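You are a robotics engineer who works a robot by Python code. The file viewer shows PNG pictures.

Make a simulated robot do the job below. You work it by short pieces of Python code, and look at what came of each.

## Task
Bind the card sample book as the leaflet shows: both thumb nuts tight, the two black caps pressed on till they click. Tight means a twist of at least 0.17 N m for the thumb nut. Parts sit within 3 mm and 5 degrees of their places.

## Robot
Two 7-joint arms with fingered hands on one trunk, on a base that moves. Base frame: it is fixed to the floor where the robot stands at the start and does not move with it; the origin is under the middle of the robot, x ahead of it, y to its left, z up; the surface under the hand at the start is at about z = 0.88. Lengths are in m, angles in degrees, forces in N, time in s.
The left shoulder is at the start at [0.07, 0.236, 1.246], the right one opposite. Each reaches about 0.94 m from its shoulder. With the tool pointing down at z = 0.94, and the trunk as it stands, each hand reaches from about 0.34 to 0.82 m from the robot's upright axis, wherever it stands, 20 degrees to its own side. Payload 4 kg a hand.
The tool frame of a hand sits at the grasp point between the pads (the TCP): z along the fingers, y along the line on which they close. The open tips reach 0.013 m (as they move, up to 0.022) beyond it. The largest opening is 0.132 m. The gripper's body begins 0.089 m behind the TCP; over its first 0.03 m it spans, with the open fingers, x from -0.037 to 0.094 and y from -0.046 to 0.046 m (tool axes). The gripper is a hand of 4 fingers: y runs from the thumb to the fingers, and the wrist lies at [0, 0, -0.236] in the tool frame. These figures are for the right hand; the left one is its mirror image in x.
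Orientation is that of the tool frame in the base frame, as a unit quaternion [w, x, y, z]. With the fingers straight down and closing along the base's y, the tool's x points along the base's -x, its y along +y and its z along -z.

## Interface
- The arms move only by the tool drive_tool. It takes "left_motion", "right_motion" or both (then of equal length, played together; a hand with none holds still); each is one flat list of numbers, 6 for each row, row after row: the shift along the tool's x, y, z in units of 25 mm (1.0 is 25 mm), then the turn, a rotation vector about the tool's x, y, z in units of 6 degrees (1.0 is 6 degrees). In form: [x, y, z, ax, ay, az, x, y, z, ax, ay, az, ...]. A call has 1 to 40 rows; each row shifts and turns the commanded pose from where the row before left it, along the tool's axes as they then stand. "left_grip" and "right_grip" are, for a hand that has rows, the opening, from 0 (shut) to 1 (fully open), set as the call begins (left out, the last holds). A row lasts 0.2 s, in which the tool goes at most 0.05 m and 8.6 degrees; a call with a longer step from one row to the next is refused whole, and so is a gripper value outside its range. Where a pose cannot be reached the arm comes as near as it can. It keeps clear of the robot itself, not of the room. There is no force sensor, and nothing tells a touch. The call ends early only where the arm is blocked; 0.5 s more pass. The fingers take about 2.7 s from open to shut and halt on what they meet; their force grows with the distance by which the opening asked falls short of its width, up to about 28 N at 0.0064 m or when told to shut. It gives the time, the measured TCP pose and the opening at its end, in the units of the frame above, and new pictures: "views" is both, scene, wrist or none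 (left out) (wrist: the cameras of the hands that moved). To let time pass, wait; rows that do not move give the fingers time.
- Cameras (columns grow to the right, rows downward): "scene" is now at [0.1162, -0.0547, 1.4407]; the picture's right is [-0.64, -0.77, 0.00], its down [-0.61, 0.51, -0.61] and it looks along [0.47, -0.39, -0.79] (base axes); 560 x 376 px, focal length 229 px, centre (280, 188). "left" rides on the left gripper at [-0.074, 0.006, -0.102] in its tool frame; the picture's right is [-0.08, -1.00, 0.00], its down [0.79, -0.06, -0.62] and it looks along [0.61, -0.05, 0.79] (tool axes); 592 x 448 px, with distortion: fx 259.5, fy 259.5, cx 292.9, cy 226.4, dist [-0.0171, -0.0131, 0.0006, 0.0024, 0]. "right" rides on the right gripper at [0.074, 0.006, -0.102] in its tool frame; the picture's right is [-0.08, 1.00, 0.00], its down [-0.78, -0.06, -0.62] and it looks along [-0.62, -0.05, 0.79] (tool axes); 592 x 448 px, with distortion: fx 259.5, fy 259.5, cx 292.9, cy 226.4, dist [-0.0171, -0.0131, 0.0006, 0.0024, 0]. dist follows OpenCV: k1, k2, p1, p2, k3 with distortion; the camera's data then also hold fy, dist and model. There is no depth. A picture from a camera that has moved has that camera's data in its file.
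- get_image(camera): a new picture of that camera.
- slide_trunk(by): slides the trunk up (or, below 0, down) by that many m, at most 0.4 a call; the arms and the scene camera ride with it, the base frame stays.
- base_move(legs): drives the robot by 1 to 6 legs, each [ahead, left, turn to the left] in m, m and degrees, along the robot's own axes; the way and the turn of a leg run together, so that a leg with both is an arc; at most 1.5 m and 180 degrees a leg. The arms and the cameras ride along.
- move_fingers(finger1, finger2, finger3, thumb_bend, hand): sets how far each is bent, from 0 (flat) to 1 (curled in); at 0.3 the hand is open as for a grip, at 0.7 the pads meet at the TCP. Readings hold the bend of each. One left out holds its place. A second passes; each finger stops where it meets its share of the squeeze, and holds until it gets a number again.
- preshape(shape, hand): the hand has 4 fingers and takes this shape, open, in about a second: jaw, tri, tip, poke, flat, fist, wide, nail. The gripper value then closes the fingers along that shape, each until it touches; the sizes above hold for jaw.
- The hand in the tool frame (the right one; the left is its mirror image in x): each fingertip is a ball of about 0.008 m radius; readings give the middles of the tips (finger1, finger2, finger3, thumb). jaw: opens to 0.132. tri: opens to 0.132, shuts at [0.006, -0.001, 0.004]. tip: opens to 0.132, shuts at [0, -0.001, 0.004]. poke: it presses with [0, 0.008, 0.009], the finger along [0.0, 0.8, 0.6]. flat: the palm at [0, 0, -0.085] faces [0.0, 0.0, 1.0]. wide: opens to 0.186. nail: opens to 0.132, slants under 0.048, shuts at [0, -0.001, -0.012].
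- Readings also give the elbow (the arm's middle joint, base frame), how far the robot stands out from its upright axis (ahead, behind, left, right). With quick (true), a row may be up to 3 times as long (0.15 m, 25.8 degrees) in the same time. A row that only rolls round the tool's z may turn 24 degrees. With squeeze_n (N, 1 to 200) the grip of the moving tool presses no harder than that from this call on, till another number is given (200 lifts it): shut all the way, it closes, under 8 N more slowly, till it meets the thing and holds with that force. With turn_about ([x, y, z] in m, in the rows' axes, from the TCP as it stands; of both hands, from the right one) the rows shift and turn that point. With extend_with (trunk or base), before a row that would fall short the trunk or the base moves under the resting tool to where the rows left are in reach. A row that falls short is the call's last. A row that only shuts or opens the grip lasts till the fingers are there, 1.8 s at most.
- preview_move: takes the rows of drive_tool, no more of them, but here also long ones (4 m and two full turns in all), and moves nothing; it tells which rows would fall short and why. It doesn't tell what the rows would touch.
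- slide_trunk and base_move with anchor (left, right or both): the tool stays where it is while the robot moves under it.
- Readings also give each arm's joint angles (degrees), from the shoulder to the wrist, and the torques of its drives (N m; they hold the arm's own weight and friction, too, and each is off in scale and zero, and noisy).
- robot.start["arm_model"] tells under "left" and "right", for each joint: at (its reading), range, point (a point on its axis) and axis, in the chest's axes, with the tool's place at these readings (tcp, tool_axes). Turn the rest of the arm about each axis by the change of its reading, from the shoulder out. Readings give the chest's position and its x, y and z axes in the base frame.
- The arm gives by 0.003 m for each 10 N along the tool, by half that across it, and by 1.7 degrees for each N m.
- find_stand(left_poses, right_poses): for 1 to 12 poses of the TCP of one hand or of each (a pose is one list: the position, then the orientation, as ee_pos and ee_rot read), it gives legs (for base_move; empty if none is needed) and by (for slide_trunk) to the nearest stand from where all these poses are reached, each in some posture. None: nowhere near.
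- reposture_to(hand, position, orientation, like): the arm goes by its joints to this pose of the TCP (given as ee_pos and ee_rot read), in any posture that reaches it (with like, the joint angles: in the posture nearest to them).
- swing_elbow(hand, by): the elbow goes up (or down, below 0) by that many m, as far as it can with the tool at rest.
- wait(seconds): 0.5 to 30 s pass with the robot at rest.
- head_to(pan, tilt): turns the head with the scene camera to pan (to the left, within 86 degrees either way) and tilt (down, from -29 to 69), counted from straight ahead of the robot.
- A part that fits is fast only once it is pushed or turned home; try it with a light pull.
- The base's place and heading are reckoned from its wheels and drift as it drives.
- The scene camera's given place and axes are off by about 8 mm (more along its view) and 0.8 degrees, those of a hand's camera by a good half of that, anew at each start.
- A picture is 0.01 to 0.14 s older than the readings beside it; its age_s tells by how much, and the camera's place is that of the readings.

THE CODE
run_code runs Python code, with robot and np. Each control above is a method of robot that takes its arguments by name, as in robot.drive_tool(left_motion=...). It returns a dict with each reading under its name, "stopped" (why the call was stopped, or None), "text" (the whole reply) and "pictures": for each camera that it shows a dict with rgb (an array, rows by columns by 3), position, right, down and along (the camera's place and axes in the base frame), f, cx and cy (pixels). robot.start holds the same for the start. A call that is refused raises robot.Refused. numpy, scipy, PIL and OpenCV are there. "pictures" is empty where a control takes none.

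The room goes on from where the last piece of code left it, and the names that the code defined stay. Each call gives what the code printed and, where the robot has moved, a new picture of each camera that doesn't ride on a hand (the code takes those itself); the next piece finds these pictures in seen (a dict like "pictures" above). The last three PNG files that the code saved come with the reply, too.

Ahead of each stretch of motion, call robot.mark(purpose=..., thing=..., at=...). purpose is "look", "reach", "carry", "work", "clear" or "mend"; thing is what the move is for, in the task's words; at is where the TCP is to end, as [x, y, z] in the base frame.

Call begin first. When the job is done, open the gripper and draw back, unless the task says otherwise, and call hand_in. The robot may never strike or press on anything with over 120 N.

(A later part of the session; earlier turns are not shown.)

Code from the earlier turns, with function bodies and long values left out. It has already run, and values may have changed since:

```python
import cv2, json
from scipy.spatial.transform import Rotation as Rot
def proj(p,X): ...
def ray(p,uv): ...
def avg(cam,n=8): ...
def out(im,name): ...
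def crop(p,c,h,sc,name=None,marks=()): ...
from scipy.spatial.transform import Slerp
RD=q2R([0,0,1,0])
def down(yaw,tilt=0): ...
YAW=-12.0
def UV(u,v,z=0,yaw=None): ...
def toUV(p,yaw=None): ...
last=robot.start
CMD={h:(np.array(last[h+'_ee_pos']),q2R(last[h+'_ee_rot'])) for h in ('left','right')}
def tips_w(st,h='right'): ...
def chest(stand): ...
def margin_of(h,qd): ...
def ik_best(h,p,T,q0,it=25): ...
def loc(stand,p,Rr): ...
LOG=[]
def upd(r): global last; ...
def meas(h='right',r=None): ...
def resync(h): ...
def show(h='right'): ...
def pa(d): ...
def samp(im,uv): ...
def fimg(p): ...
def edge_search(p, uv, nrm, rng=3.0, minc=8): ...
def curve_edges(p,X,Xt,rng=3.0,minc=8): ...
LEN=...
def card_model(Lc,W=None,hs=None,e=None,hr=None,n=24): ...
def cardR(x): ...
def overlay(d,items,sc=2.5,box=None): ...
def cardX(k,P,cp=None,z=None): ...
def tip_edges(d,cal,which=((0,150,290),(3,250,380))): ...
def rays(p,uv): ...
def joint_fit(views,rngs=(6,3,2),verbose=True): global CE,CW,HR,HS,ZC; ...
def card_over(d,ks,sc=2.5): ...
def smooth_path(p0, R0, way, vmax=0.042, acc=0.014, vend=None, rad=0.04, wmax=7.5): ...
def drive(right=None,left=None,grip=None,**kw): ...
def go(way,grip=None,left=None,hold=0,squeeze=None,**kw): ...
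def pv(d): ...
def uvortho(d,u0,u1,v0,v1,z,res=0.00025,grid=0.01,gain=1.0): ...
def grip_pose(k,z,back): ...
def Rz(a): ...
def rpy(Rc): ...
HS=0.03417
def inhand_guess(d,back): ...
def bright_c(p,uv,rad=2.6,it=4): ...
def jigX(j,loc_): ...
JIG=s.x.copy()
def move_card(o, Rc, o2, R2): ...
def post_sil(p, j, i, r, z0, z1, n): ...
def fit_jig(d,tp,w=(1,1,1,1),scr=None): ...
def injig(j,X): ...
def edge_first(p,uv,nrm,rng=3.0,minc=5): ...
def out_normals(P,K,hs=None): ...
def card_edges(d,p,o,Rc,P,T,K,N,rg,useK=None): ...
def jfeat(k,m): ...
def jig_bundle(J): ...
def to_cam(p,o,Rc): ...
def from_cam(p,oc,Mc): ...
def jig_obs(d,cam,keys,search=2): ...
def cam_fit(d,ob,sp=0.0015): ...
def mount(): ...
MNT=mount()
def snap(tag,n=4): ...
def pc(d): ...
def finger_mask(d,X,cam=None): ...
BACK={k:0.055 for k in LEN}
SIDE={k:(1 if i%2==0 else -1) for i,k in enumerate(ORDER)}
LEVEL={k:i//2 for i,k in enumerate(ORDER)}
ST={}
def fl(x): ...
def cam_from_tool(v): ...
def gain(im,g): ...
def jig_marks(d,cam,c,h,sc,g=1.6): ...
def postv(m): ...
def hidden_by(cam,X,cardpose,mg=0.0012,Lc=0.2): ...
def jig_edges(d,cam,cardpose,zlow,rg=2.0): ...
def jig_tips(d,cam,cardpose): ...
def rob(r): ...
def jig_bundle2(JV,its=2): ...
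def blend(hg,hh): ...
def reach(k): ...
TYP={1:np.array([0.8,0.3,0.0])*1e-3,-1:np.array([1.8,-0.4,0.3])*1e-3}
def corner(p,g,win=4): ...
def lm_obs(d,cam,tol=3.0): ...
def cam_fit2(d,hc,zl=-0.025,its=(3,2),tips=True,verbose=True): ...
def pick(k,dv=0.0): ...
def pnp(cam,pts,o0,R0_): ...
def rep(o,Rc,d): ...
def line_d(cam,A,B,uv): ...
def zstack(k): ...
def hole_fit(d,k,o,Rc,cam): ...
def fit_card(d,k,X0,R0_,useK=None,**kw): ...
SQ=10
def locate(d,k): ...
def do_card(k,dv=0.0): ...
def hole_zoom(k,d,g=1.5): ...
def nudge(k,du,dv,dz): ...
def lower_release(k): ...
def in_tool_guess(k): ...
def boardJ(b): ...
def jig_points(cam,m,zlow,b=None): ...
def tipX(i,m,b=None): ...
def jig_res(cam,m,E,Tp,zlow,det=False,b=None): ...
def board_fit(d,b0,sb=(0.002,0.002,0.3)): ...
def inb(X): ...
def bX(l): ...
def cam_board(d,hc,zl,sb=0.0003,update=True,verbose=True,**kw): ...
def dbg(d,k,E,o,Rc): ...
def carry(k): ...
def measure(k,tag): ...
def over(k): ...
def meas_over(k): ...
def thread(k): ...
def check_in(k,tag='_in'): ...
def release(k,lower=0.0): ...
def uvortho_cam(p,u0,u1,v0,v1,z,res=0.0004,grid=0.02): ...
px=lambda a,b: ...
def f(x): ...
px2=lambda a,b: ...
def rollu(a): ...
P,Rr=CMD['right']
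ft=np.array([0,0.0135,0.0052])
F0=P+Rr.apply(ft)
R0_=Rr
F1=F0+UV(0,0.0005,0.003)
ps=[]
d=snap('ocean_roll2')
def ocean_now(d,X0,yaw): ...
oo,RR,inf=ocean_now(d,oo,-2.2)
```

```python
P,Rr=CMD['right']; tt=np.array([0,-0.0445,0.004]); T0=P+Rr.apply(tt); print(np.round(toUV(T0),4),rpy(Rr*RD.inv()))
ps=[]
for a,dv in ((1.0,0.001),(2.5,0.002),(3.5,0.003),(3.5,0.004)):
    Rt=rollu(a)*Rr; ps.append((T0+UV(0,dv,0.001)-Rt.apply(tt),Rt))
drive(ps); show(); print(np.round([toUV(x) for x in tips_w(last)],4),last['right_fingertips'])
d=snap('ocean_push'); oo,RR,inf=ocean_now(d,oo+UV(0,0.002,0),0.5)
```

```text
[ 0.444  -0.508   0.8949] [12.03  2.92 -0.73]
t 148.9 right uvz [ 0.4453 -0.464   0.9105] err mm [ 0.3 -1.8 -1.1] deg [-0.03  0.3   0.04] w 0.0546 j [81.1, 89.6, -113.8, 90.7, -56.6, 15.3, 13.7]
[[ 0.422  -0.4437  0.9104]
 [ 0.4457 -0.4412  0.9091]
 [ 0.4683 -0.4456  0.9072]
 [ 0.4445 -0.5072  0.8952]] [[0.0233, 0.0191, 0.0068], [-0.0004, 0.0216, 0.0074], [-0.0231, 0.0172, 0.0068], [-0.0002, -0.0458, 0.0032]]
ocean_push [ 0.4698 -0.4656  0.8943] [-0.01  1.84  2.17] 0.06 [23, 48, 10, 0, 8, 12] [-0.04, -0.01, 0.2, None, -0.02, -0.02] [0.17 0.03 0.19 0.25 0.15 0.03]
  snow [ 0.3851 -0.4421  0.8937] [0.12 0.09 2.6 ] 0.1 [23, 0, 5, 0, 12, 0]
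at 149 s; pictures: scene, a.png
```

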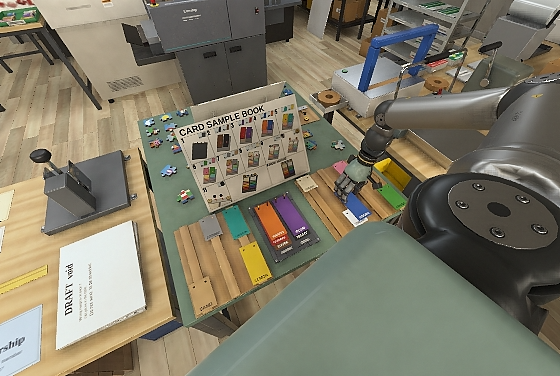

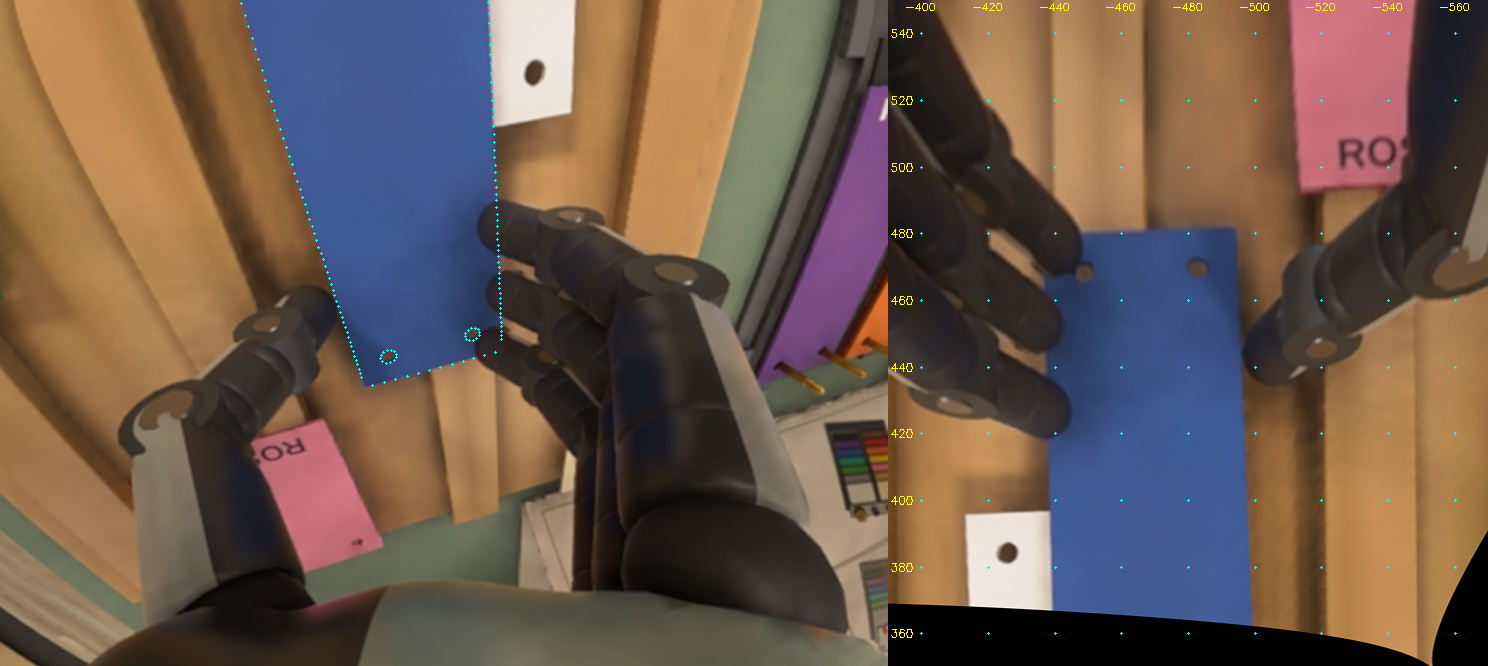

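```python
def in_tool_guess(k): return np.array([-BACK[k],-0.0010,0.0036])
BACK['OCEAN']=0.036
Rcard=Rz(YAW+2.0)*Rot.from_euler('y',1.8,degrees=True); Rk=Rcard*RD
Pk=oo+UV(0,0.001,0)-Rk.apply([-0.036,-0.004,0.0036]); print(np.round(toUV(Pk),4))
P,Rr=CMD['right']; tt=np.array([0,-0.044,0.004]); T0=P+Rr.apply(tt); T1=Pk+Rk.apply(tt); print(np.round(toUV(T0),4),np.round(toUV(T1),4))
sl=Slerp([0,1],Rot.concatenate([Rr,Rk])); ps=[]
for s_,t in ((0.15,0),(0.4,0.02),(0.65,0.08),(0.85,0.25),(1,0.48),(1,0.7),(1,0.88),(1,0.97),(1,1),(1,1)):
    Rt=sl(t); T=T0+(T1-T0)*s_; T[2]=T0[2]+(T1[2]-T0[2])*t; ps.append((T-Rt.apply(tt),Rt))
robot.mark(purpose='mend',thing='OCEAN card',at=fl(Pk))
drive(ps,grip=0.068/0.132); show(); print(np.round([toUV(x) for x in tips_w(last)],4),last['right_fingertips'])
d=snap('OCEAN_pre2'); oo,RR,inf=ocean_now(d,oo+UV(0,0.001,0),2.5)
hc=to_cam(pa(d),oo,RR); print('in tool',np.round(MNT[0]+MNT[1].apply(hc[0]),4),np.round(np.degrees((RD*MNT[1]*Rot.from_matrix(hc[1])).as_rotvec()),2))
```

```text
[ 0.4338 -0.4618  0.8991]
[ 0.4441 -0.5035  0.896 ] [ 0.4353 -0.5058  0.8951]
t 151.0 right uvz [ 0.4326 -0.4623  0.8983] err mm [-1.3 -0.5 -0.8] deg [ 0.42 -0.02  0.01] w 0.067 j [79.7, 89.1, -113.1, 101.6, -58.6, -5.6, 20.7]
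[[ 0.4082 -0.4207  0.8941]
 [ 0.4313 -0.4203  0.8928]
 [ 0.454  -0.42    0.8928]
 [ 0.4337 -0.5054  0.8944]] [[0.0227, 0.0424, 0.0052], [-0.0004, 0.0419, 0.0058], [-0.0231, 0.0414, 0.0051], [0.0003, -0.0432, 0.0036]]
OCEAN_pre2 [ 0.4685 -0.4564  0.8951] [0.03 2.03 8.49] 0.07 [49, 58, 12, 0, 12, 12] [-0.01, 0.0, 0.1, None, 0.05, -0.08] [0.12 0.03 0.1  0.16 0.07 0.02]
  snow [ 0.3849 -0.4418  0.8946] [-0.56  0.1   3.07] 0.06 [34, 0, 5, 0, 12, 0]
in tool [-0.0366  0.0039  0.0025] [-0.32  0.18  6.31]
at 151 s; pictures: scene, a.png
```

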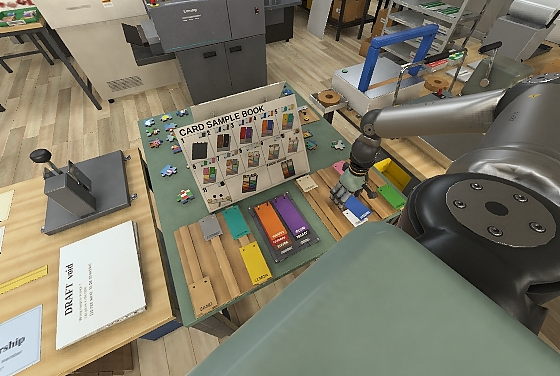

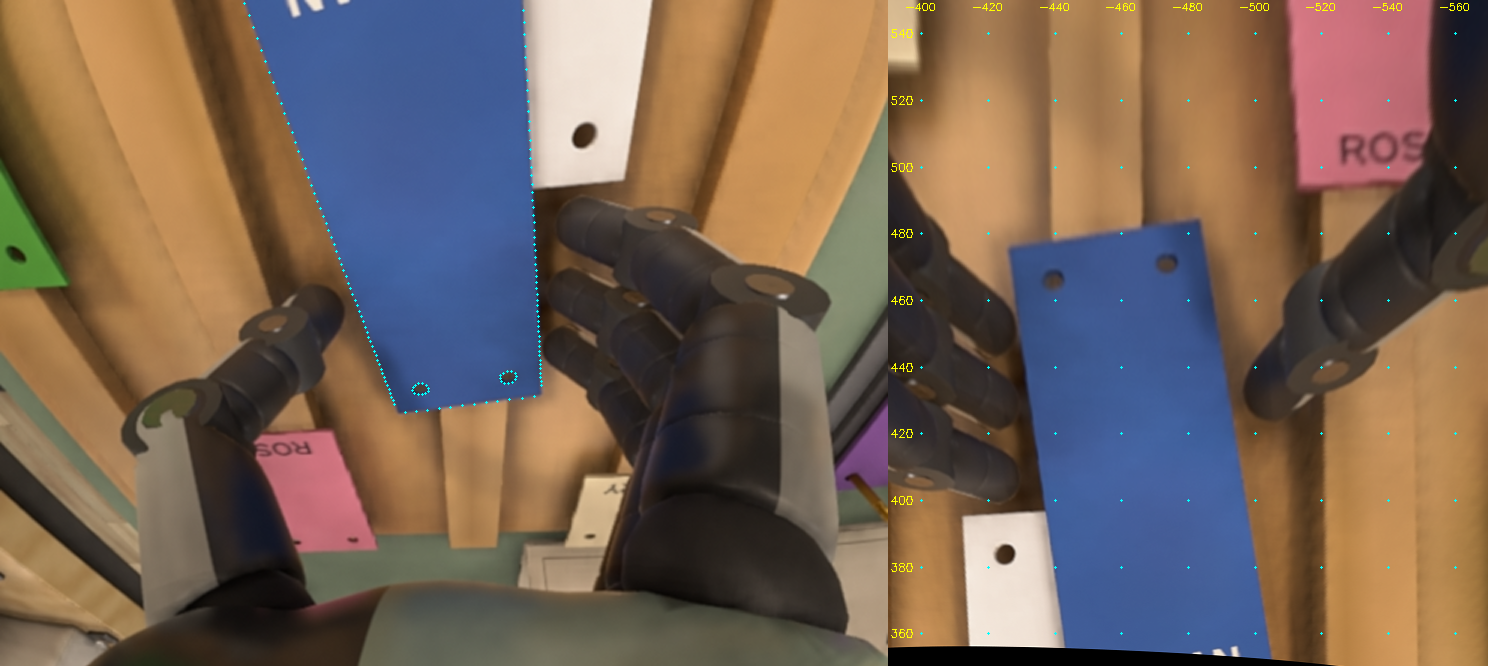

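```python
k='OCEAN'; P,Rr=CMD['right']; Rk=Rz(4.5)*Rr; Pk=P+UV(0.0025,0.0012,0)
robot.mark(purpose='reach',thing='OCEAN card',at=fl(Pk))
drive([((P+Pk)/2,Rz(2.3)*Rr),(Pk,Rk)]); 
drive([CMD['right']],grip=0.0,squeeze_n=SQ); w=last['right_gripper_width']
if w>0.055: drive([CMD['right']]); w=last['right_gripper_width']
show(); print('grip',w,last['right_fingertips'])
d=snap(k+'_grip'); p=pc(d)
o,Rc,inf=fit_card(d,k,oo,Rz(-1.5)*RR,rngs=(10,6,3,2),cam=p,prior=(0.003,0.003,0.002,2,2,3))
ST[k]['hc']=ST[k]['hg']=to_cam(p,o,Rc); hc=ST[k]['hc']
print('in tool',np.round(MNT[0]+MNT[1].apply(hc[0]),4),np.round(np.degrees((RD*MNT[1]*Rot.from_matrix(hc[1])).as_rotvec()),2),rpy(Rc),inf['res'],inf['n'])
out(overlay(d,[(proj(p,inf['X']),(0,255,255))],2),'a.png')
```

```text
t 153.7 right uvz [ 0.4365 -0.461   0.8993] err mm [ 0.1 -0.4  0.2] deg [ 0.45  0.23 -0.24] w 0.054 j [79.5, 88.3, -112.8, 101.1, -58.9, -5.5, 16.9]
grip 0.054 [[0.0236, 0.0336, 0.0052], [0.0007, 0.0351, 0.0044], [-0.0224, 0.0375, 0.005], [-0.0003, -0.0355, 0.0024]]
in tool [-0.0327  0.0004  0.0018] [ 0.01 -0.48  2.82] [-0.02  1.32  9.31] 0.07 [37, 46, 12, 0, 12, 12]
at 154 s; pictures: scene, a.png
```

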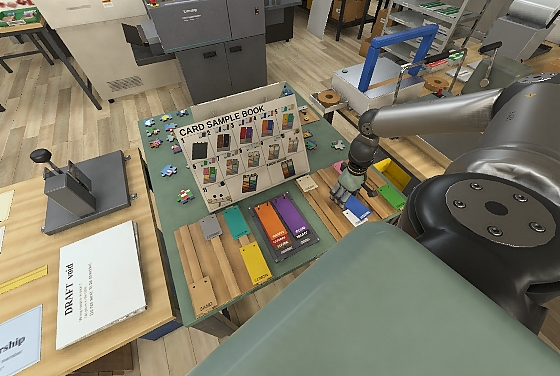

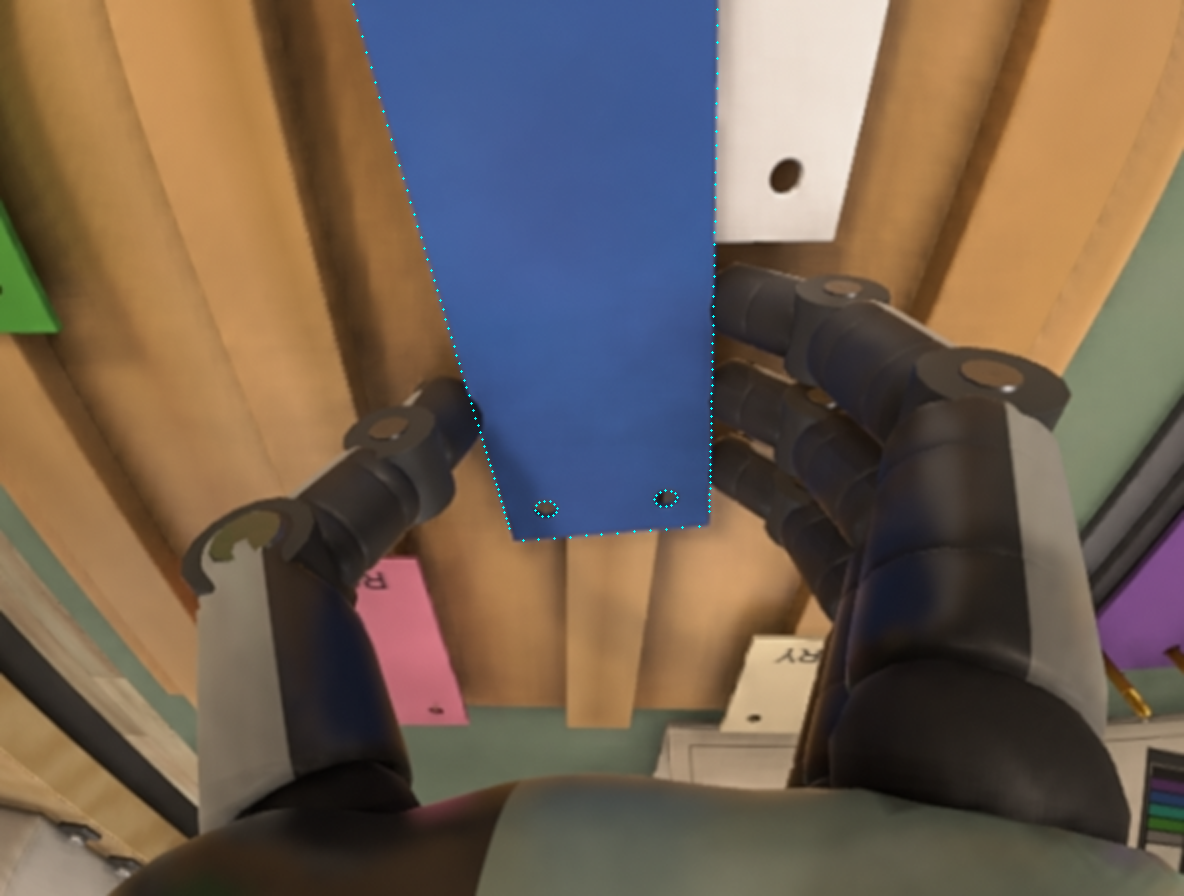

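```python
def edge_z(hc):
    o_=MNT[0]+MNT[1].apply(hc[0]); M=MNT[1]*Rot.from_matrix(hc[1]); ex=M.apply([1,0,0]); s=-o_[0]/ex[0]; c=o_+ex*s
    ey=M.apply([0,1,0]); return c,(c+ey*0.0293)[2],(c-ey*0.0293)[2],np.degrees(np.arcsin(ex[2]))
for i,d_ in enumerate(LOG):
    t=d_['tag']; kk=t.split('_')[0].upper()
    if kk in LEN and t.split('_')[-1] in('grip','hov','over','in','lift','grip2','hov2','n') :
        try:
            bk=0.055 if LEVEL[kk]<2 else (0.05 if i<len(LOG)-1 else 0.033)
            if kk in ST and 'hg' in ST[kk] and not (kk=='OCEAN' and i<len(LOG)-1): h0=ST[kk]['hg']
            else: h0=(MNT[1].inv().apply(np.array([-bk,-0.001,0.004])-MNT[0]),(MNT[1].inv()*RD.inv()).as_matrix())
            o_,R_,inf_=fit_card(d_,kk,*from_cam(pa(d_),*h0),rngs=(12,8,4,2),cam=pa(d_),prior=(0.005,0.003,0.004,6,5,4))
            c,zf,zt,pt=edge_z(to_cam(pa(d_),o_,R_))
            print(i,t,'t',d_['st']['time'],'finger edge z %.1f thumb edge z %.1f pitch %.1f y %.1f'%(zf*1e3,zt*1e3,pt,c[1]*1e3),inf_['res'],d_['st']['right_gripper_width'],'tips z',[round(x[2]*1e3,1) for x in d_['st']['right_fingertips']])
        except Exception as e: print(i,t,e)
```

```text
3 bark_grip t 12.7 finger edge z 4.3 thumb edge z 3.5 pitch -0.6 y -1.8 0.15 0.0539 tips z [5.2, 5.0, 5.0, 3.2]
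5 bark_hov t 17.5 finger edge z 4.2 thumb edge z 3.6 pitch -0.6 y -2.0 0.12 0.0539 tips z [5.2, 5.0, 5.0, 3.2]
6 bark_over t 18.6 finger edge z 4.6 thumb edge z 3.5 pitch -0.5 y -2.0 0.08 0.0539 tips z [5.2, 5.0, 5.0, 3.2]
7 bark_in t 19.9 finger edge z 4.4 thumb edge z 3.6 pitch -1.3 y -2.2 0.11 0.0539 tips z [5.2, 5.0, 5.0, 3.2]
11 NIGHT_grip t 27.2 finger edge z 3.9 thumb edge z 3.2 pitch 0.2 y -1.3 0.1 0.0544 tips z [4.8, 5.6, 5.1, 3.2]
12 NIGHT_hov t 29.4 finger edge z 0.0 thumb edge z -0.2 pitch 0.4 y -0.5 0.12 0.0542 tips z [4.5, 5.6, 5.1, 3.2]
13 NIGHT_in t 31.5 finger edge z -2.1 thumb edge z -3.2 pitch 0.6 y 0.2 0.16 0.054 tips z [4.5, 5.6, 4.5, 3.2]
19 CHERRY_grip t 39.3 finger edge z 3.4 thumb edge z 3.0 pitch 0.2 y -2.0 0.09 0.0564 tips z [4.6, 4.7, 4.5, 3.0]
20 CHERRY_hov t 42.0 finger edge z 3.3 thumb edge z 2.5 pitch -0.2 y -2.2 0.07 0.0532 tips z [5.5, 4.8, 4.5, 4.0]
21 CHERRY_in t 44.5 finger edge z 2.5 thumb edge z 2.3 pitch -3.1 y -2.2 0.09 0.0534 tips z [5.5, 4.8, 4.5, 4.0]
24 PLUM_grip t 52.5 finger edge z 2.7 thumb edge z 2.5 pitch 0.3 y -3.1 0.08 0.0539 tips z [5.5, 5.3, 4.5, 3.2]
25 PLUM_hov t 56.5 finger edge z 2.6 thumb edge z 2.2 pitch 0.3 y -2.4 0.08 0.0533 tips z [5.5, 5.3, 4.5, 2.7]
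26 PLUM_hov2 t 56.5 finger edge z 2.6 thumb edge z 2.2 pitch 0.3 y -2.4 0.08 0.0533 tips z [5.5, 5.3, 4.5, 2.7]
27 PLUM_over t 57.9 finger edge z 2.2 thumb edge z 2.5 pitch 0.3 y -2.5 0.13 0.0533 tips z [5.5, 5.3, 4.5, 2.7]
28 PLUM_in t 59.3 finger edge z 2.6 thumb edge z 2.2 pitch 0.3 y -2.4 0.08 0.0533 tips z [5.5, 5.3, 4.5, 2.7]
31 MANGO_grip t 67.6 finger edge z 3.3 thumb edge z 3.2 pitch 0.2 y -2.6 0.07 0.0532 tips z [4.4, 5.7, 5.3, 4.1]
32 MANGO_hov t 71.8 finger edge z 2.1 thumb edge z 3.7 pitch 0.4 y -1.7 0.07 0.0533 tips z [4.4, 4.8, 5.3, 2.7]
33 MANGO_over t 73.2 finger edge z 1.5 thumb edge z 3.7 pitch 0.2 y -1.8 0.06 0.0533 tips z [4.4, 4.8, 5.3, 2.7]
34 MANGO_in t 74.9 finger edge z 0.5 thumb edge z 1.3 pitch 0.9 y -3.8 0.16 0.0399 tips z [3.8, 4.3, 4.1, 0.4]
42 MANGO_grip t 89.4 finger edge z 3.3 thumb edge z 2.6 pitch 0.0 y -0.8 0.09 0.0538 tips z [5.0, 4.9, 5.3, 3.7]
43 MANGO_hov t 92.3 finger edge z 3.0 thumb edge z 2.5 pitch 0.0 y -0.9 0.08 0.0536 tips z [5.0, 4.9, 5.3, 3.7]
44 MANGO_over t 93.4 finger edge z 3.0 thumb edge z 2.4 pitch 0.1 y -0.9 0.08 0.0536 tips z [5.0, 4.9, 5.3, 3.7]
45 MANGO_in t 95.1 finger edge z 4.1 thumb edge z 0.7 pitch -3.9 y -0.5 0.08 0.0536 tips z [5.0, 4.9, 5.3, 3.7]
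46 MANGO_n t 96.4 finger edge z 1.3 thumb edge z 2.7 pitch -3.6 y -1.1 0.09 0.0536 tips z [5.0, 4.9, 5.3, 3.7]
55 MANGO_grip t 113.7 finger edge z 3.7 thumb edge z 3.1 pitch 0.0 y -1.6 0.09 0.0539 tips z [5.0, 4.7, 4.7, 2.7]
56 MANGO_hov t 116.8 finger edge z 3.5 thumb edge z 3.0 pitch 0.2 y -1.7 0.09 0.0535 tips z [5.0, 4.7, 4.7, 2.7]
57 MANGO_over t 118.1 finger edge z 3.4 thumb edge z 2.8 pitch 0.1 y -1.7 0.07 0.0535 tips z [5.0, 4.7, 4.7, 2.7]
58 MANGO_in t 119.7 finger edge z 3.3 thumb edge z 2.7 pitch -0.5 y -1.7 0.07 0.0535 tips z [5.0, 4.7, 4.7, 2.7]
61 OCEAN_grip t 126.9 finger edge z 4.6 thumb edge z 4.9 pitch 0.1 y -1.6 0.09 0.0536 tips z [5.0, 5.5, 4.4, 2.6]
62 OCEAN_hov t 130.9 finger edge z 10.7 thumb edge z 10.7 pitch 2.6 y 4.0 0.08 0.0 tips z [3.1, 7.7, 3.2, 3.7]
72 OCEAN_grip t 153.7 finger edge z 2.1 thumb edge z 2.1 pitch -0.5 y -1.2 0.08 0.054 tips z [5.2, 4.4, 5.0, 2.4]
at 154 s; pictures: none, as the robot has not moved
```

```python
def in_tool_guess(k): return np.array([-BACK[k],-0.0010,0.0034])
def carry(k,slow=False):
    p0,R0_=CMD['right']; hc=ST[k]['hc']; ot=MNT[0]+MNT[1].apply(hc[0]); ry=np.degrees((RD*MNT[1]*Rot.from_matrix(hc[1])).as_rotvec())[2]
    Rk=down(YAW+JIG[3]-ry); tg=(bX(np.array([-0.030,SIDE[k]*HS,0.0078])-TYP[SIDE[k]])-Rk.apply(ot),Rk)
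    robot.mark(purpose='carry',thing=k+' card',at=fl(tg[0]+UV(0.03,0,-0.009)))
    via=tg[0]+UV(-0.008,0,0.016)
    go([(np.array([p0[0],p0[1],0.948]),R0_),(via,tg[1]),tg],acc=0.007 if slow else 0.010,rad=0.025,vend=0.004,hold=1)
    return measure(k,'_hov')
im=carry('OCEAN',True); print(ST['OCEAN']['hov_ok'],np.round(edge_z(ST['OCEAN']['hc'])[1:],4),last['right_fingertips']); out(im,'a.png')
```

```text
t 157.5 right uvz [ 0.4813 -0.2424  0.9276] err mm [1.  0.6 0.4] deg [0.11 0.01 0.16] w 0.0094 j [83.2, 63.8, -109.6, 112.8, -67.0, -12.5, 61.3]
  board [-0.37 -0.93 -0.  ] {'p2+': (6, 0.04), 'p2-': (6, -0.03), 'p3+': (6, 0.93), 'p3-': (5, 0.56), 's1': (9, -0.04), 't2': [-0.1, -0.1], 't3': [-0.1, 1.1]} {'C': [0.1, 0.0]}
OCEAN hover [-25.6 -34.5   5.1] [-0.51  1.36  0.05] in tool [-0.0369  0.0003  0.0041] 0.34 [18, 6, 5, 0, 0, 4] [0.04, 0.42, 0.03, None, None, 0.54]
False [0.0036 0.003  1.3289] [[0.0229, 0.01, 0.006], [-0.0001, 0.0141, 0.0044], [-0.0231, 0.0138, 0.0051], [-0.0003, -0.0133, 0.0024]]
at 158 s; pictures: scene, a.png
```

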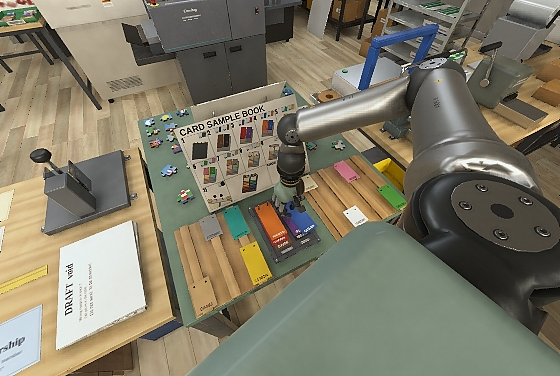

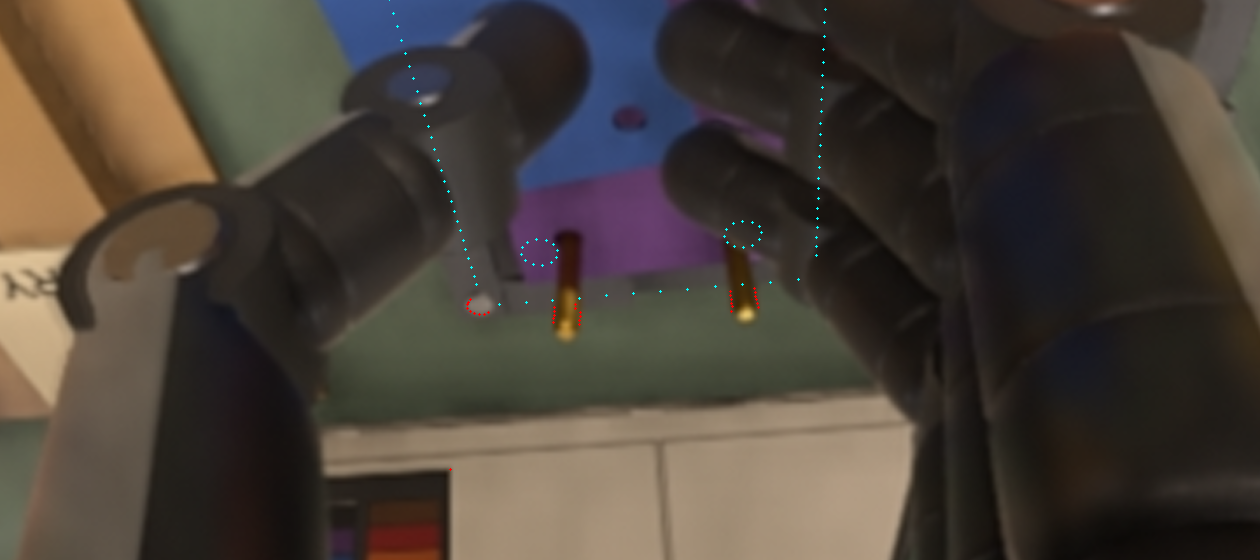

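```python
d=snap('ocean_drop2',8); s=avg('scene',8)
out(cv2.resize(d['p']['rgb'],None,fx=2,fy=2,interpolation=cv2.INTER_CUBIC),'a.png')
out(crop(s,(300,215),65,7),'b.png')
out(uvortho_cam(pa(d),0.38,0.58,-0.33,-0.13,0.894,res=0.00025,grid=0.02),'c.png')
print(last['right_fingertips'],last['right_gripper_width'],last['right_bend'])
```

```text
[[0.0229, 0.01, 0.006], [-0.0001, 0.0141, 0.0044], [-0.0231, 0.0138, 0.0051], [-0.0003, -0.0133, 0.0024]] 0.0094 [0.68, 0.66, 0.66, 0.67]
at 158 s; pictures: a.png, b.png, c.png
```

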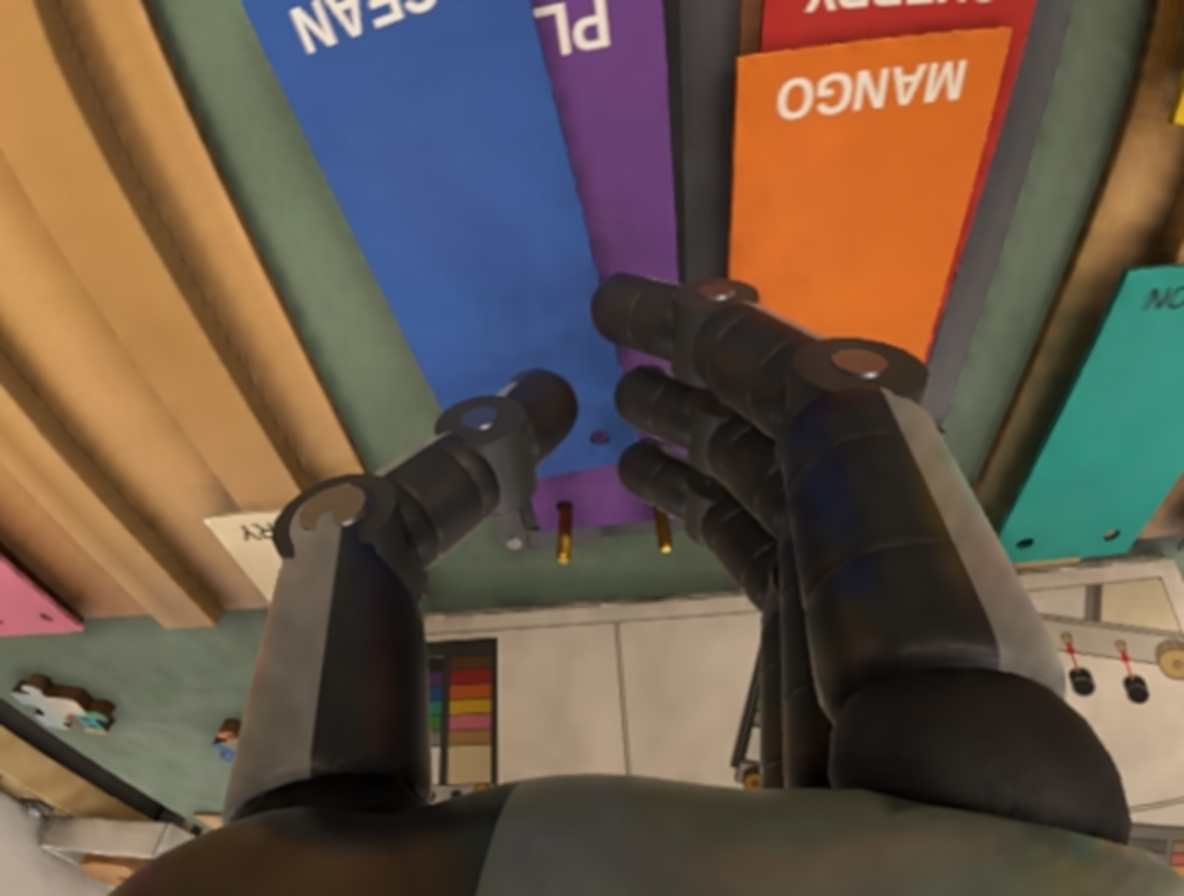

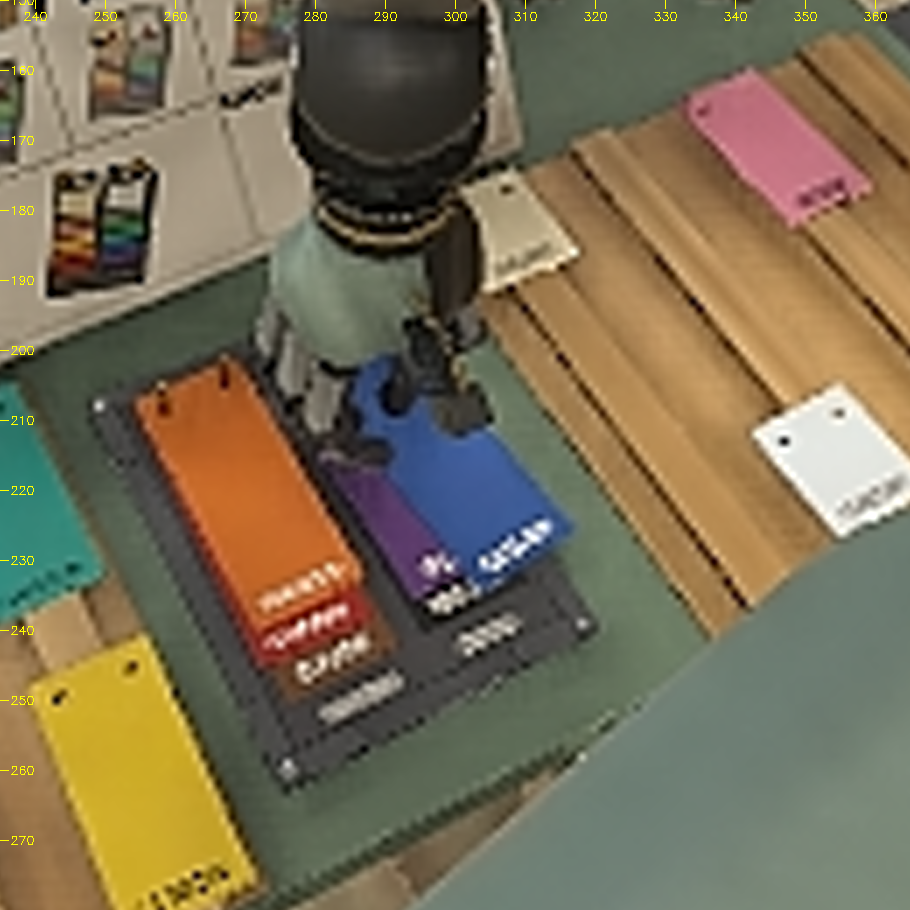

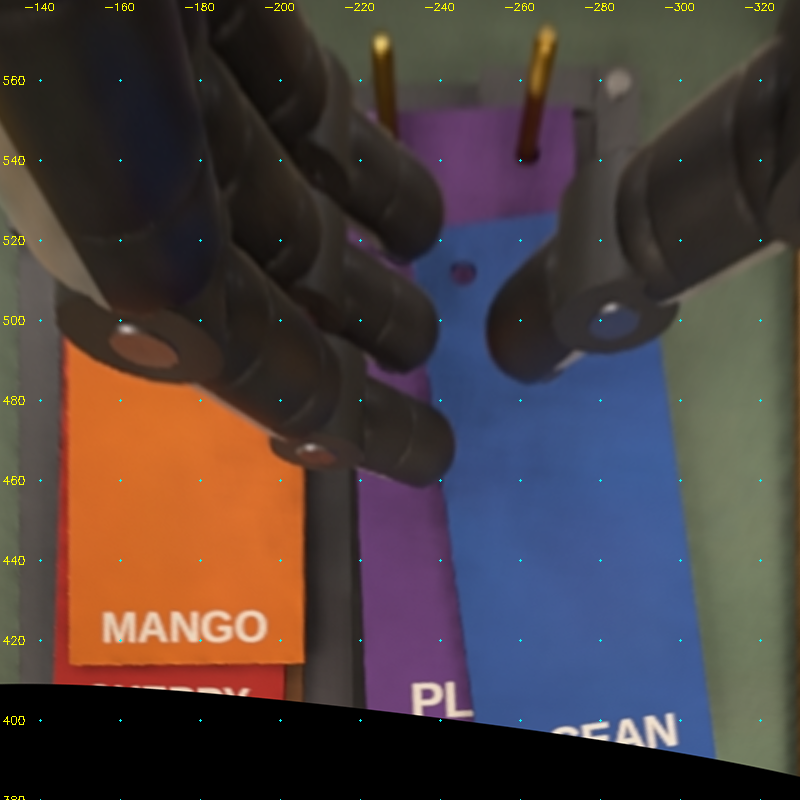

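```python
idx=[3,5,11,12,13,20,24,27,31,32,33,42,44,55,57,61,72]
T=[]
for i in idx:
    p=LOG[i]['p']; a=cv2.resize(p['rgb'][170:240,190:270],None,fx=3.6,fy=3.6,interpolation=cv2.INTER_CUBIC); a=gain(a,1.7)
    cv2.putText(a,'%d %s'%(i,LOG[i]['tag']),(4,14),0,0.5,(255,255,0),1); T.append(a)
T+= [T[0]*0]*(20-len(T))
out(np.vstack([np.hstack(T[j:j+5]) for j in range(0,20,5)]),'a.png')
T=[]
for i in idx:
    p=LOG[i]['p']; a=cv2.resize(p['rgb'][120:260,335:435],None,fx=2.5,fy=2.5,interpolation=cv2.INTER_CUBIC); a=gain(a,1.7)
    cv2.putText(a,'%d %s'%(i,LOG[i]['tag']),(4,14),0,0.5,(255,255,0),1); T.append(a)
T+= [T[0]*0]*(18-len(T))
out(np.vstack([np.hstack(T[j:j+6]) for j in range(0,18,6)]),'b.png')
def tool_hit(uv,x):
    p=dict(LOG[72]['p']); p['position']=MNT[0].copy(); p['right'],p['down'],p['along']=MNT[1].as_matrix().T
    r_=ray(p,uv); return p['position']+r_*(x-p['position'][0])/r_[0]
print('thumb DIP cap',tool_hit((194,214),0.009),'PIP cap',tool_hit((122,270),0.011),'tip',tool_hit((223,205),0))
print('f1 DIP cap',tool_hit((421,144),0.032),'PIP cap',tool_hit((496,187),0.034),'tip',tool_hit((372,150),0.023))
for i in idx: print(i,LOG[i]['tag'],np.round(np.array(LOG[i]['st']['right_fingertips'])[:,1:]*1e3,1).tolist())
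```

```text
thumb DIP cap [ 0.009      -0.04406437 -0.01580871] PIP cap [ 0.011      -0.05735089 -0.04908544] tip [ 0.         -0.038128    0.00430479]
f1 DIP cap [ 0.032       0.04650029 -0.01391918] PIP cap [ 0.034       0.05113692 -0.04943709] tip [0.023      0.03440441 0.00539798]
3 bark_grip [[33.8, 5.2], [33.9, 5.0], [33.5, 5.0], [-37.0, 3.2]]
5 bark_hov [[33.8, 5.2], [33.9, 5.0], [33.5, 5.0], [-37.0, 3.2]]
11 NIGHT_grip [[34.4, 4.8], [34.7, 5.6], [34.9, 5.1], [-37.5, 3.2]]
12 NIGHT_hov [[33.1, 4.5], [34.7, 5.6], [34.9, 5.1], [-37.5, 3.2]]
13 NIGHT_in [[33.1, 4.5], [34.7, 5.6], [33.5, 4.5], [-37.5, 3.2]]
20 CHERRY_hov [[34.0, 5.5], [34.6, 4.8], [34.4, 4.5], [-36.9, 4.0]]
24 PLUM_grip [[34.4, 5.5], [33.9, 5.3], [33.4, 4.5], [-38.1, 3.2]]
27 PLUM_over [[34.4, 5.5], [33.9, 5.3], [33.4, 4.5], [-36.9, 2.7]]
31 MANGO_grip [[35.4, 4.4], [33.4, 5.7], [35.1, 5.3], [-36.5, 4.1]]
32 MANGO_hov [[35.4, 4.4], [35.0, 4.8], [35.1, 5.3], [-36.3, 2.7]]
33 MANGO_over [[35.4, 4.4], [35.0, 4.8], [35.1, 5.3], [-36.3, 2.7]]
42 MANGO_grip [[36.5, 5.0], [34.5, 4.9], [35.4, 5.3], [-36.1, 3.7]]
44 MANGO_over [[35.3, 5.0], [34.5, 4.9], [35.4, 5.3], [-36.1, 3.7]]
55 MANGO_grip [[35.5, 5.0], [35.7, 4.7], [34.2, 4.7], [-37.6, 2.7]]
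57 MANGO_over [[35.5, 5.0], [35.7, 4.7], [34.2, 4.7], [-37.6, 2.7]]
61 OCEAN_grip [[34.8, 5.0], [34.6, 5.5], [34.1, 4.4], [-36.4, 2.6]]
72 OCEAN_grip [[33.6, 5.2], [35.1, 4.4], [37.5, 5.0], [-35.5, 2.4]]
at 158 s; pictures: a.png, b.png
```

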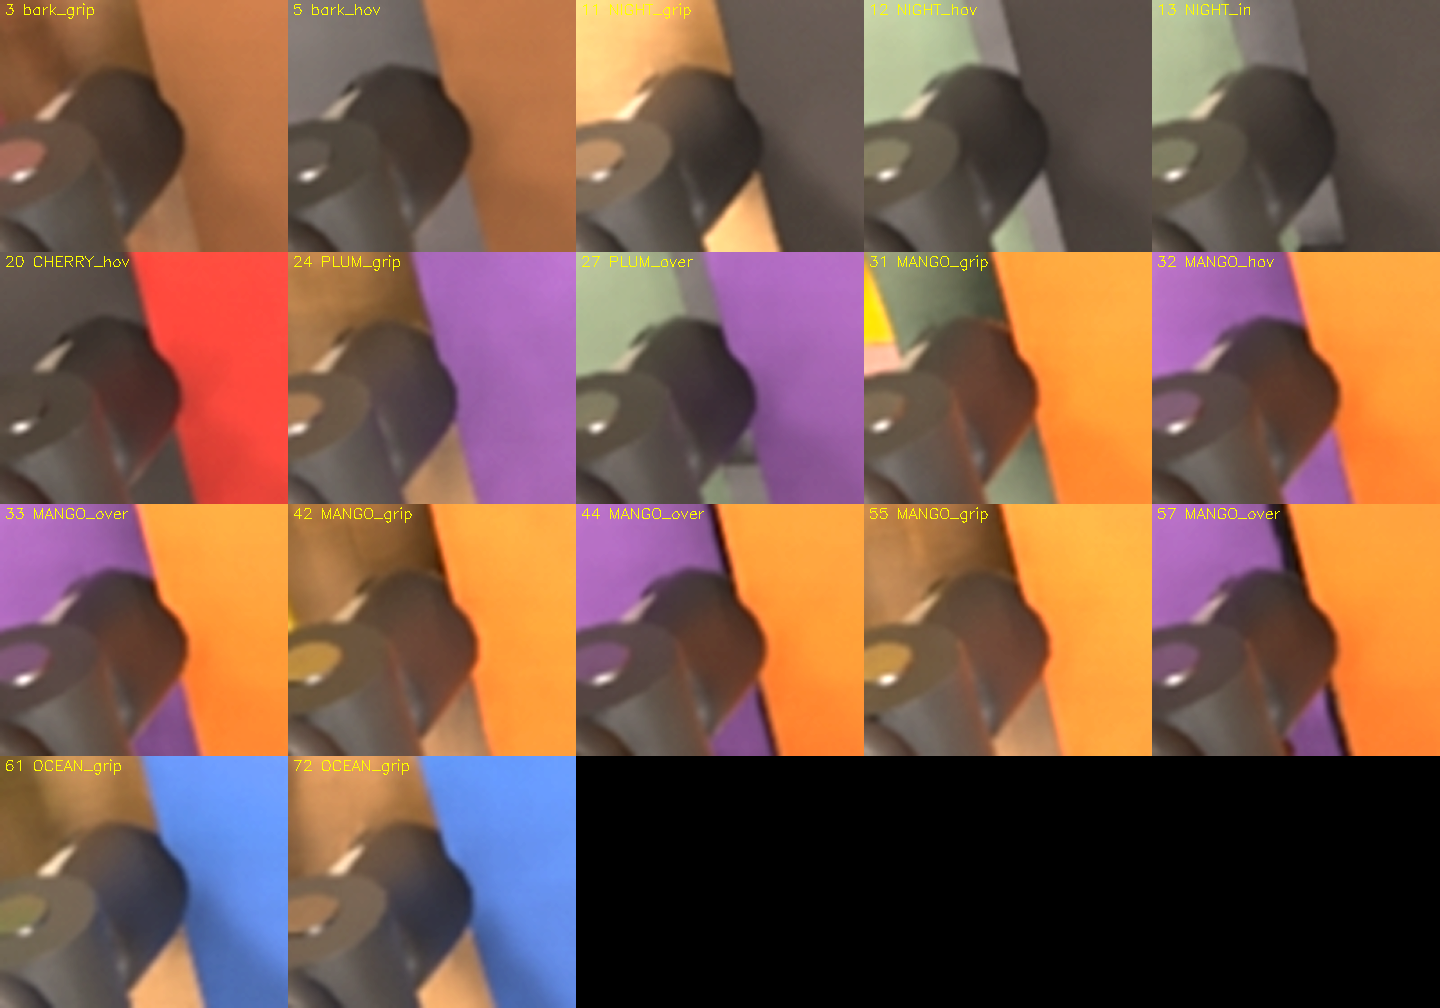

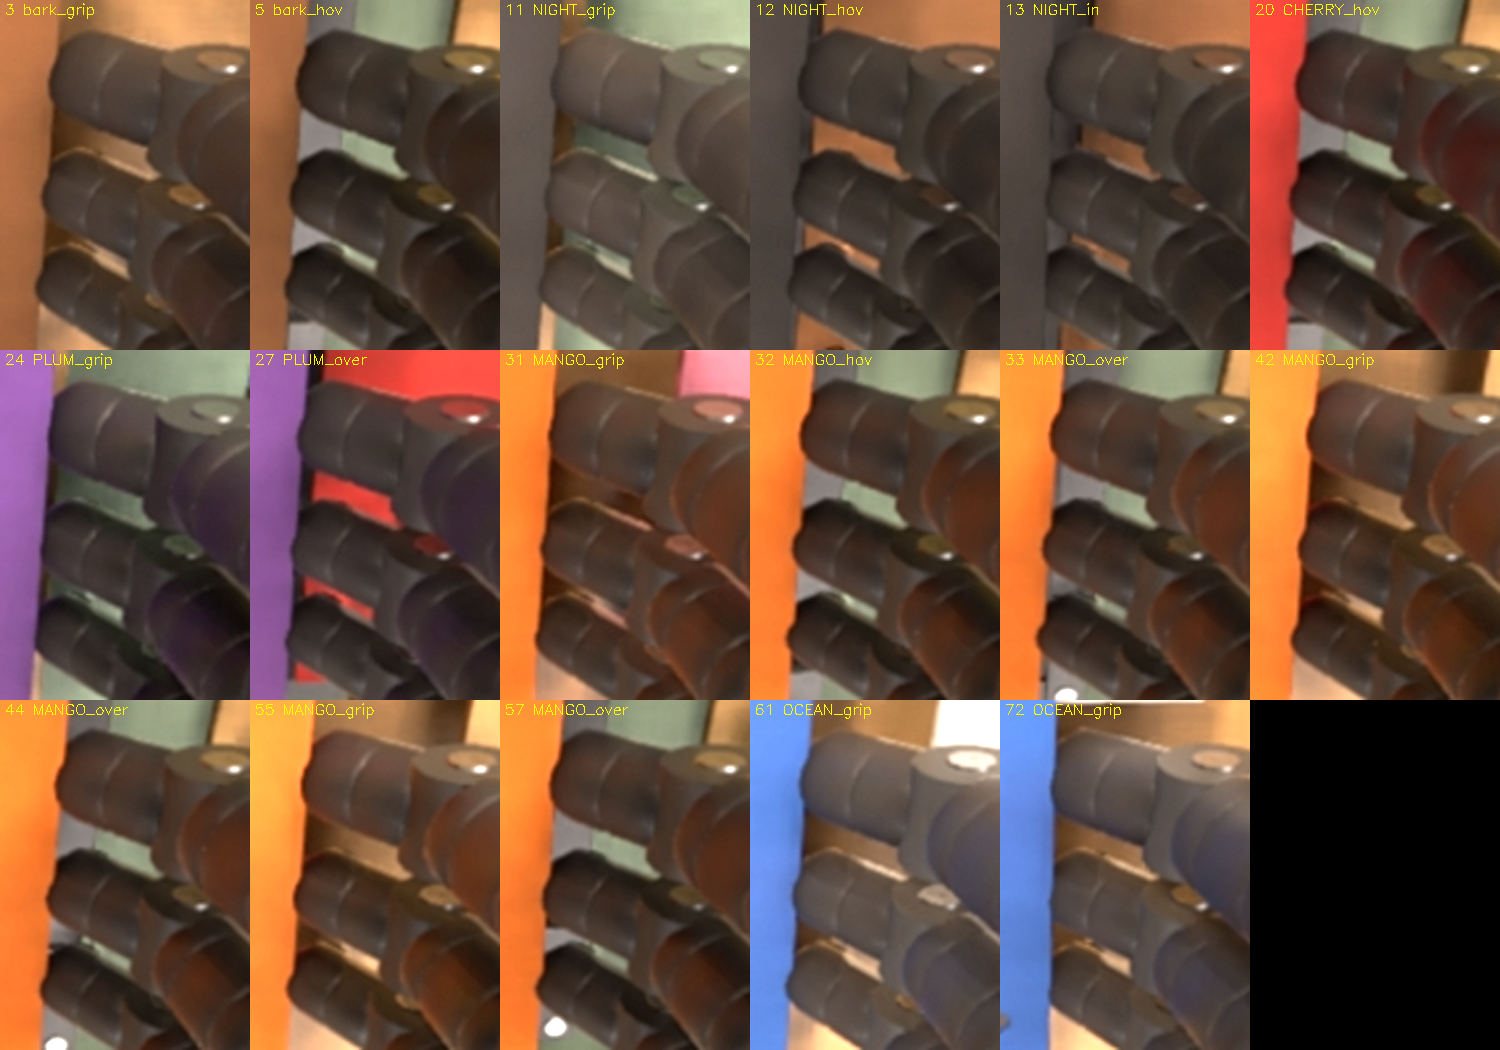

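```python
d=LOG[-1]
oo,RR,inf=fit_card(d,'OCEAN',UV(0.514,-0.2625,0.8941),Rz(YAW+7),rngs=(10,6,3,2),cam=pa(d),useK=(0,1,2,4,5),prior=(0.01,0.01,0.002,2,2,6))
print(np.round(toUV(oo),4),rpy(RR),inf['res'],inf['n'],inf['bias'],inf['sd'])
for x in (0.012,-0.035,-0.058,-0.081,-0.128): print(x,np.round(toUV(oo+RR.apply([x,0.0293,0])),4),np.round(toUV(oo+RR.apply([x,-0.0293,0])),4))
for i,d_ in enumerate(LOG):
    if d_['tag'].startswith('mango'): print(i,d_['tag'],np.round(toUV(d_['cmd'][0]),4),rpy(d_['cmd'][1]*RD.inv()),d_['st']['right_gripper_width'])
# views of the jig's right side from earlier pictures
ims=[uvortho_cam(pa(LOG[i]),0.40,0.58,-0.35,-0.22,0.886,res=0.00025,grid=0.02) for i in (25,29,len(LOG)-1)]
out(gain(np.hstack(ims),1.4),'a.png'); print([LOG[i]['tag'] for i in (25,29)])
```

```text
[ 0.5139 -0.2628  0.8942] [ 0.32 -0.08  7.74] 0.05 [34, 47, 6, 0, 12, 0] [-0.02, -0.01, 0.08, None, -0.06, None] [0.55 0.13 0.62 0.69 0.17 0.07]
0.012 [ 0.5218 -0.2321  0.8944] [ 0.5297 -0.2902  0.8941]
-0.035 [ 0.4752 -0.2384  0.8943] [ 0.4831 -0.2965  0.894 ]
-0.058 [ 0.4524 -0.2415  0.8943] [ 0.4603 -0.2996  0.894 ]
-0.081 [ 0.4297 -0.2446  0.8943] [ 0.4375 -0.3027  0.8939]
-0.128 [ 0.3831 -0.251   0.8942] [ 0.391  -0.309   0.8939]
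35 mango_flip [ 0.4895 -0.1732  0.9145] [ 0.    0.   -0.25] 0.0399
36 mango_up [ 0.4795 -0.1732  0.9265] [ 0.    0.   -0.25] 0.0048
37 mango_rail [ 0.41  -0.008  0.952] [0.  0.  0.4] 0.0015
38 mango_stand [ 0.4123 -0.0003  0.9141] [-1.96 -1.24 -2.81] 0.0017
39 mango_open [ 0.4123 -0.0003  0.9153] [-1.96 -1.24 -2.81] 0.0126
40 mango_laid [0.4123 0.0277 0.9553] [-0.  -0.   0.4] 0.0127
48 mango_flip2 [ 0.4887 -0.1744  0.906 ] [0.   0.   0.37] 0.0628
49 mango_up2 [ 0.4827 -0.1804  0.926 ] [0.   0.   0.37] 0.0046
50 mango_rail2 [ 0.41  -0.006  0.935] [0.  0.  0.4] 0.0002
51 mango_stand2 [ 0.4107 -0.0034  0.9165] [-0.99  0.58  2.46] 0.0002
52 mango_open2 [ 0.4107 -0.0034  0.9165] [-0.99  0.58  2.46] 0.0205
53 mango_laid2 [0.4107 0.0226 0.9565] [ 0.  -0.   0.4] 0.0205
['PLUM_hov', 'PLUM_rel']
at 158 s; pictures: a.png
```

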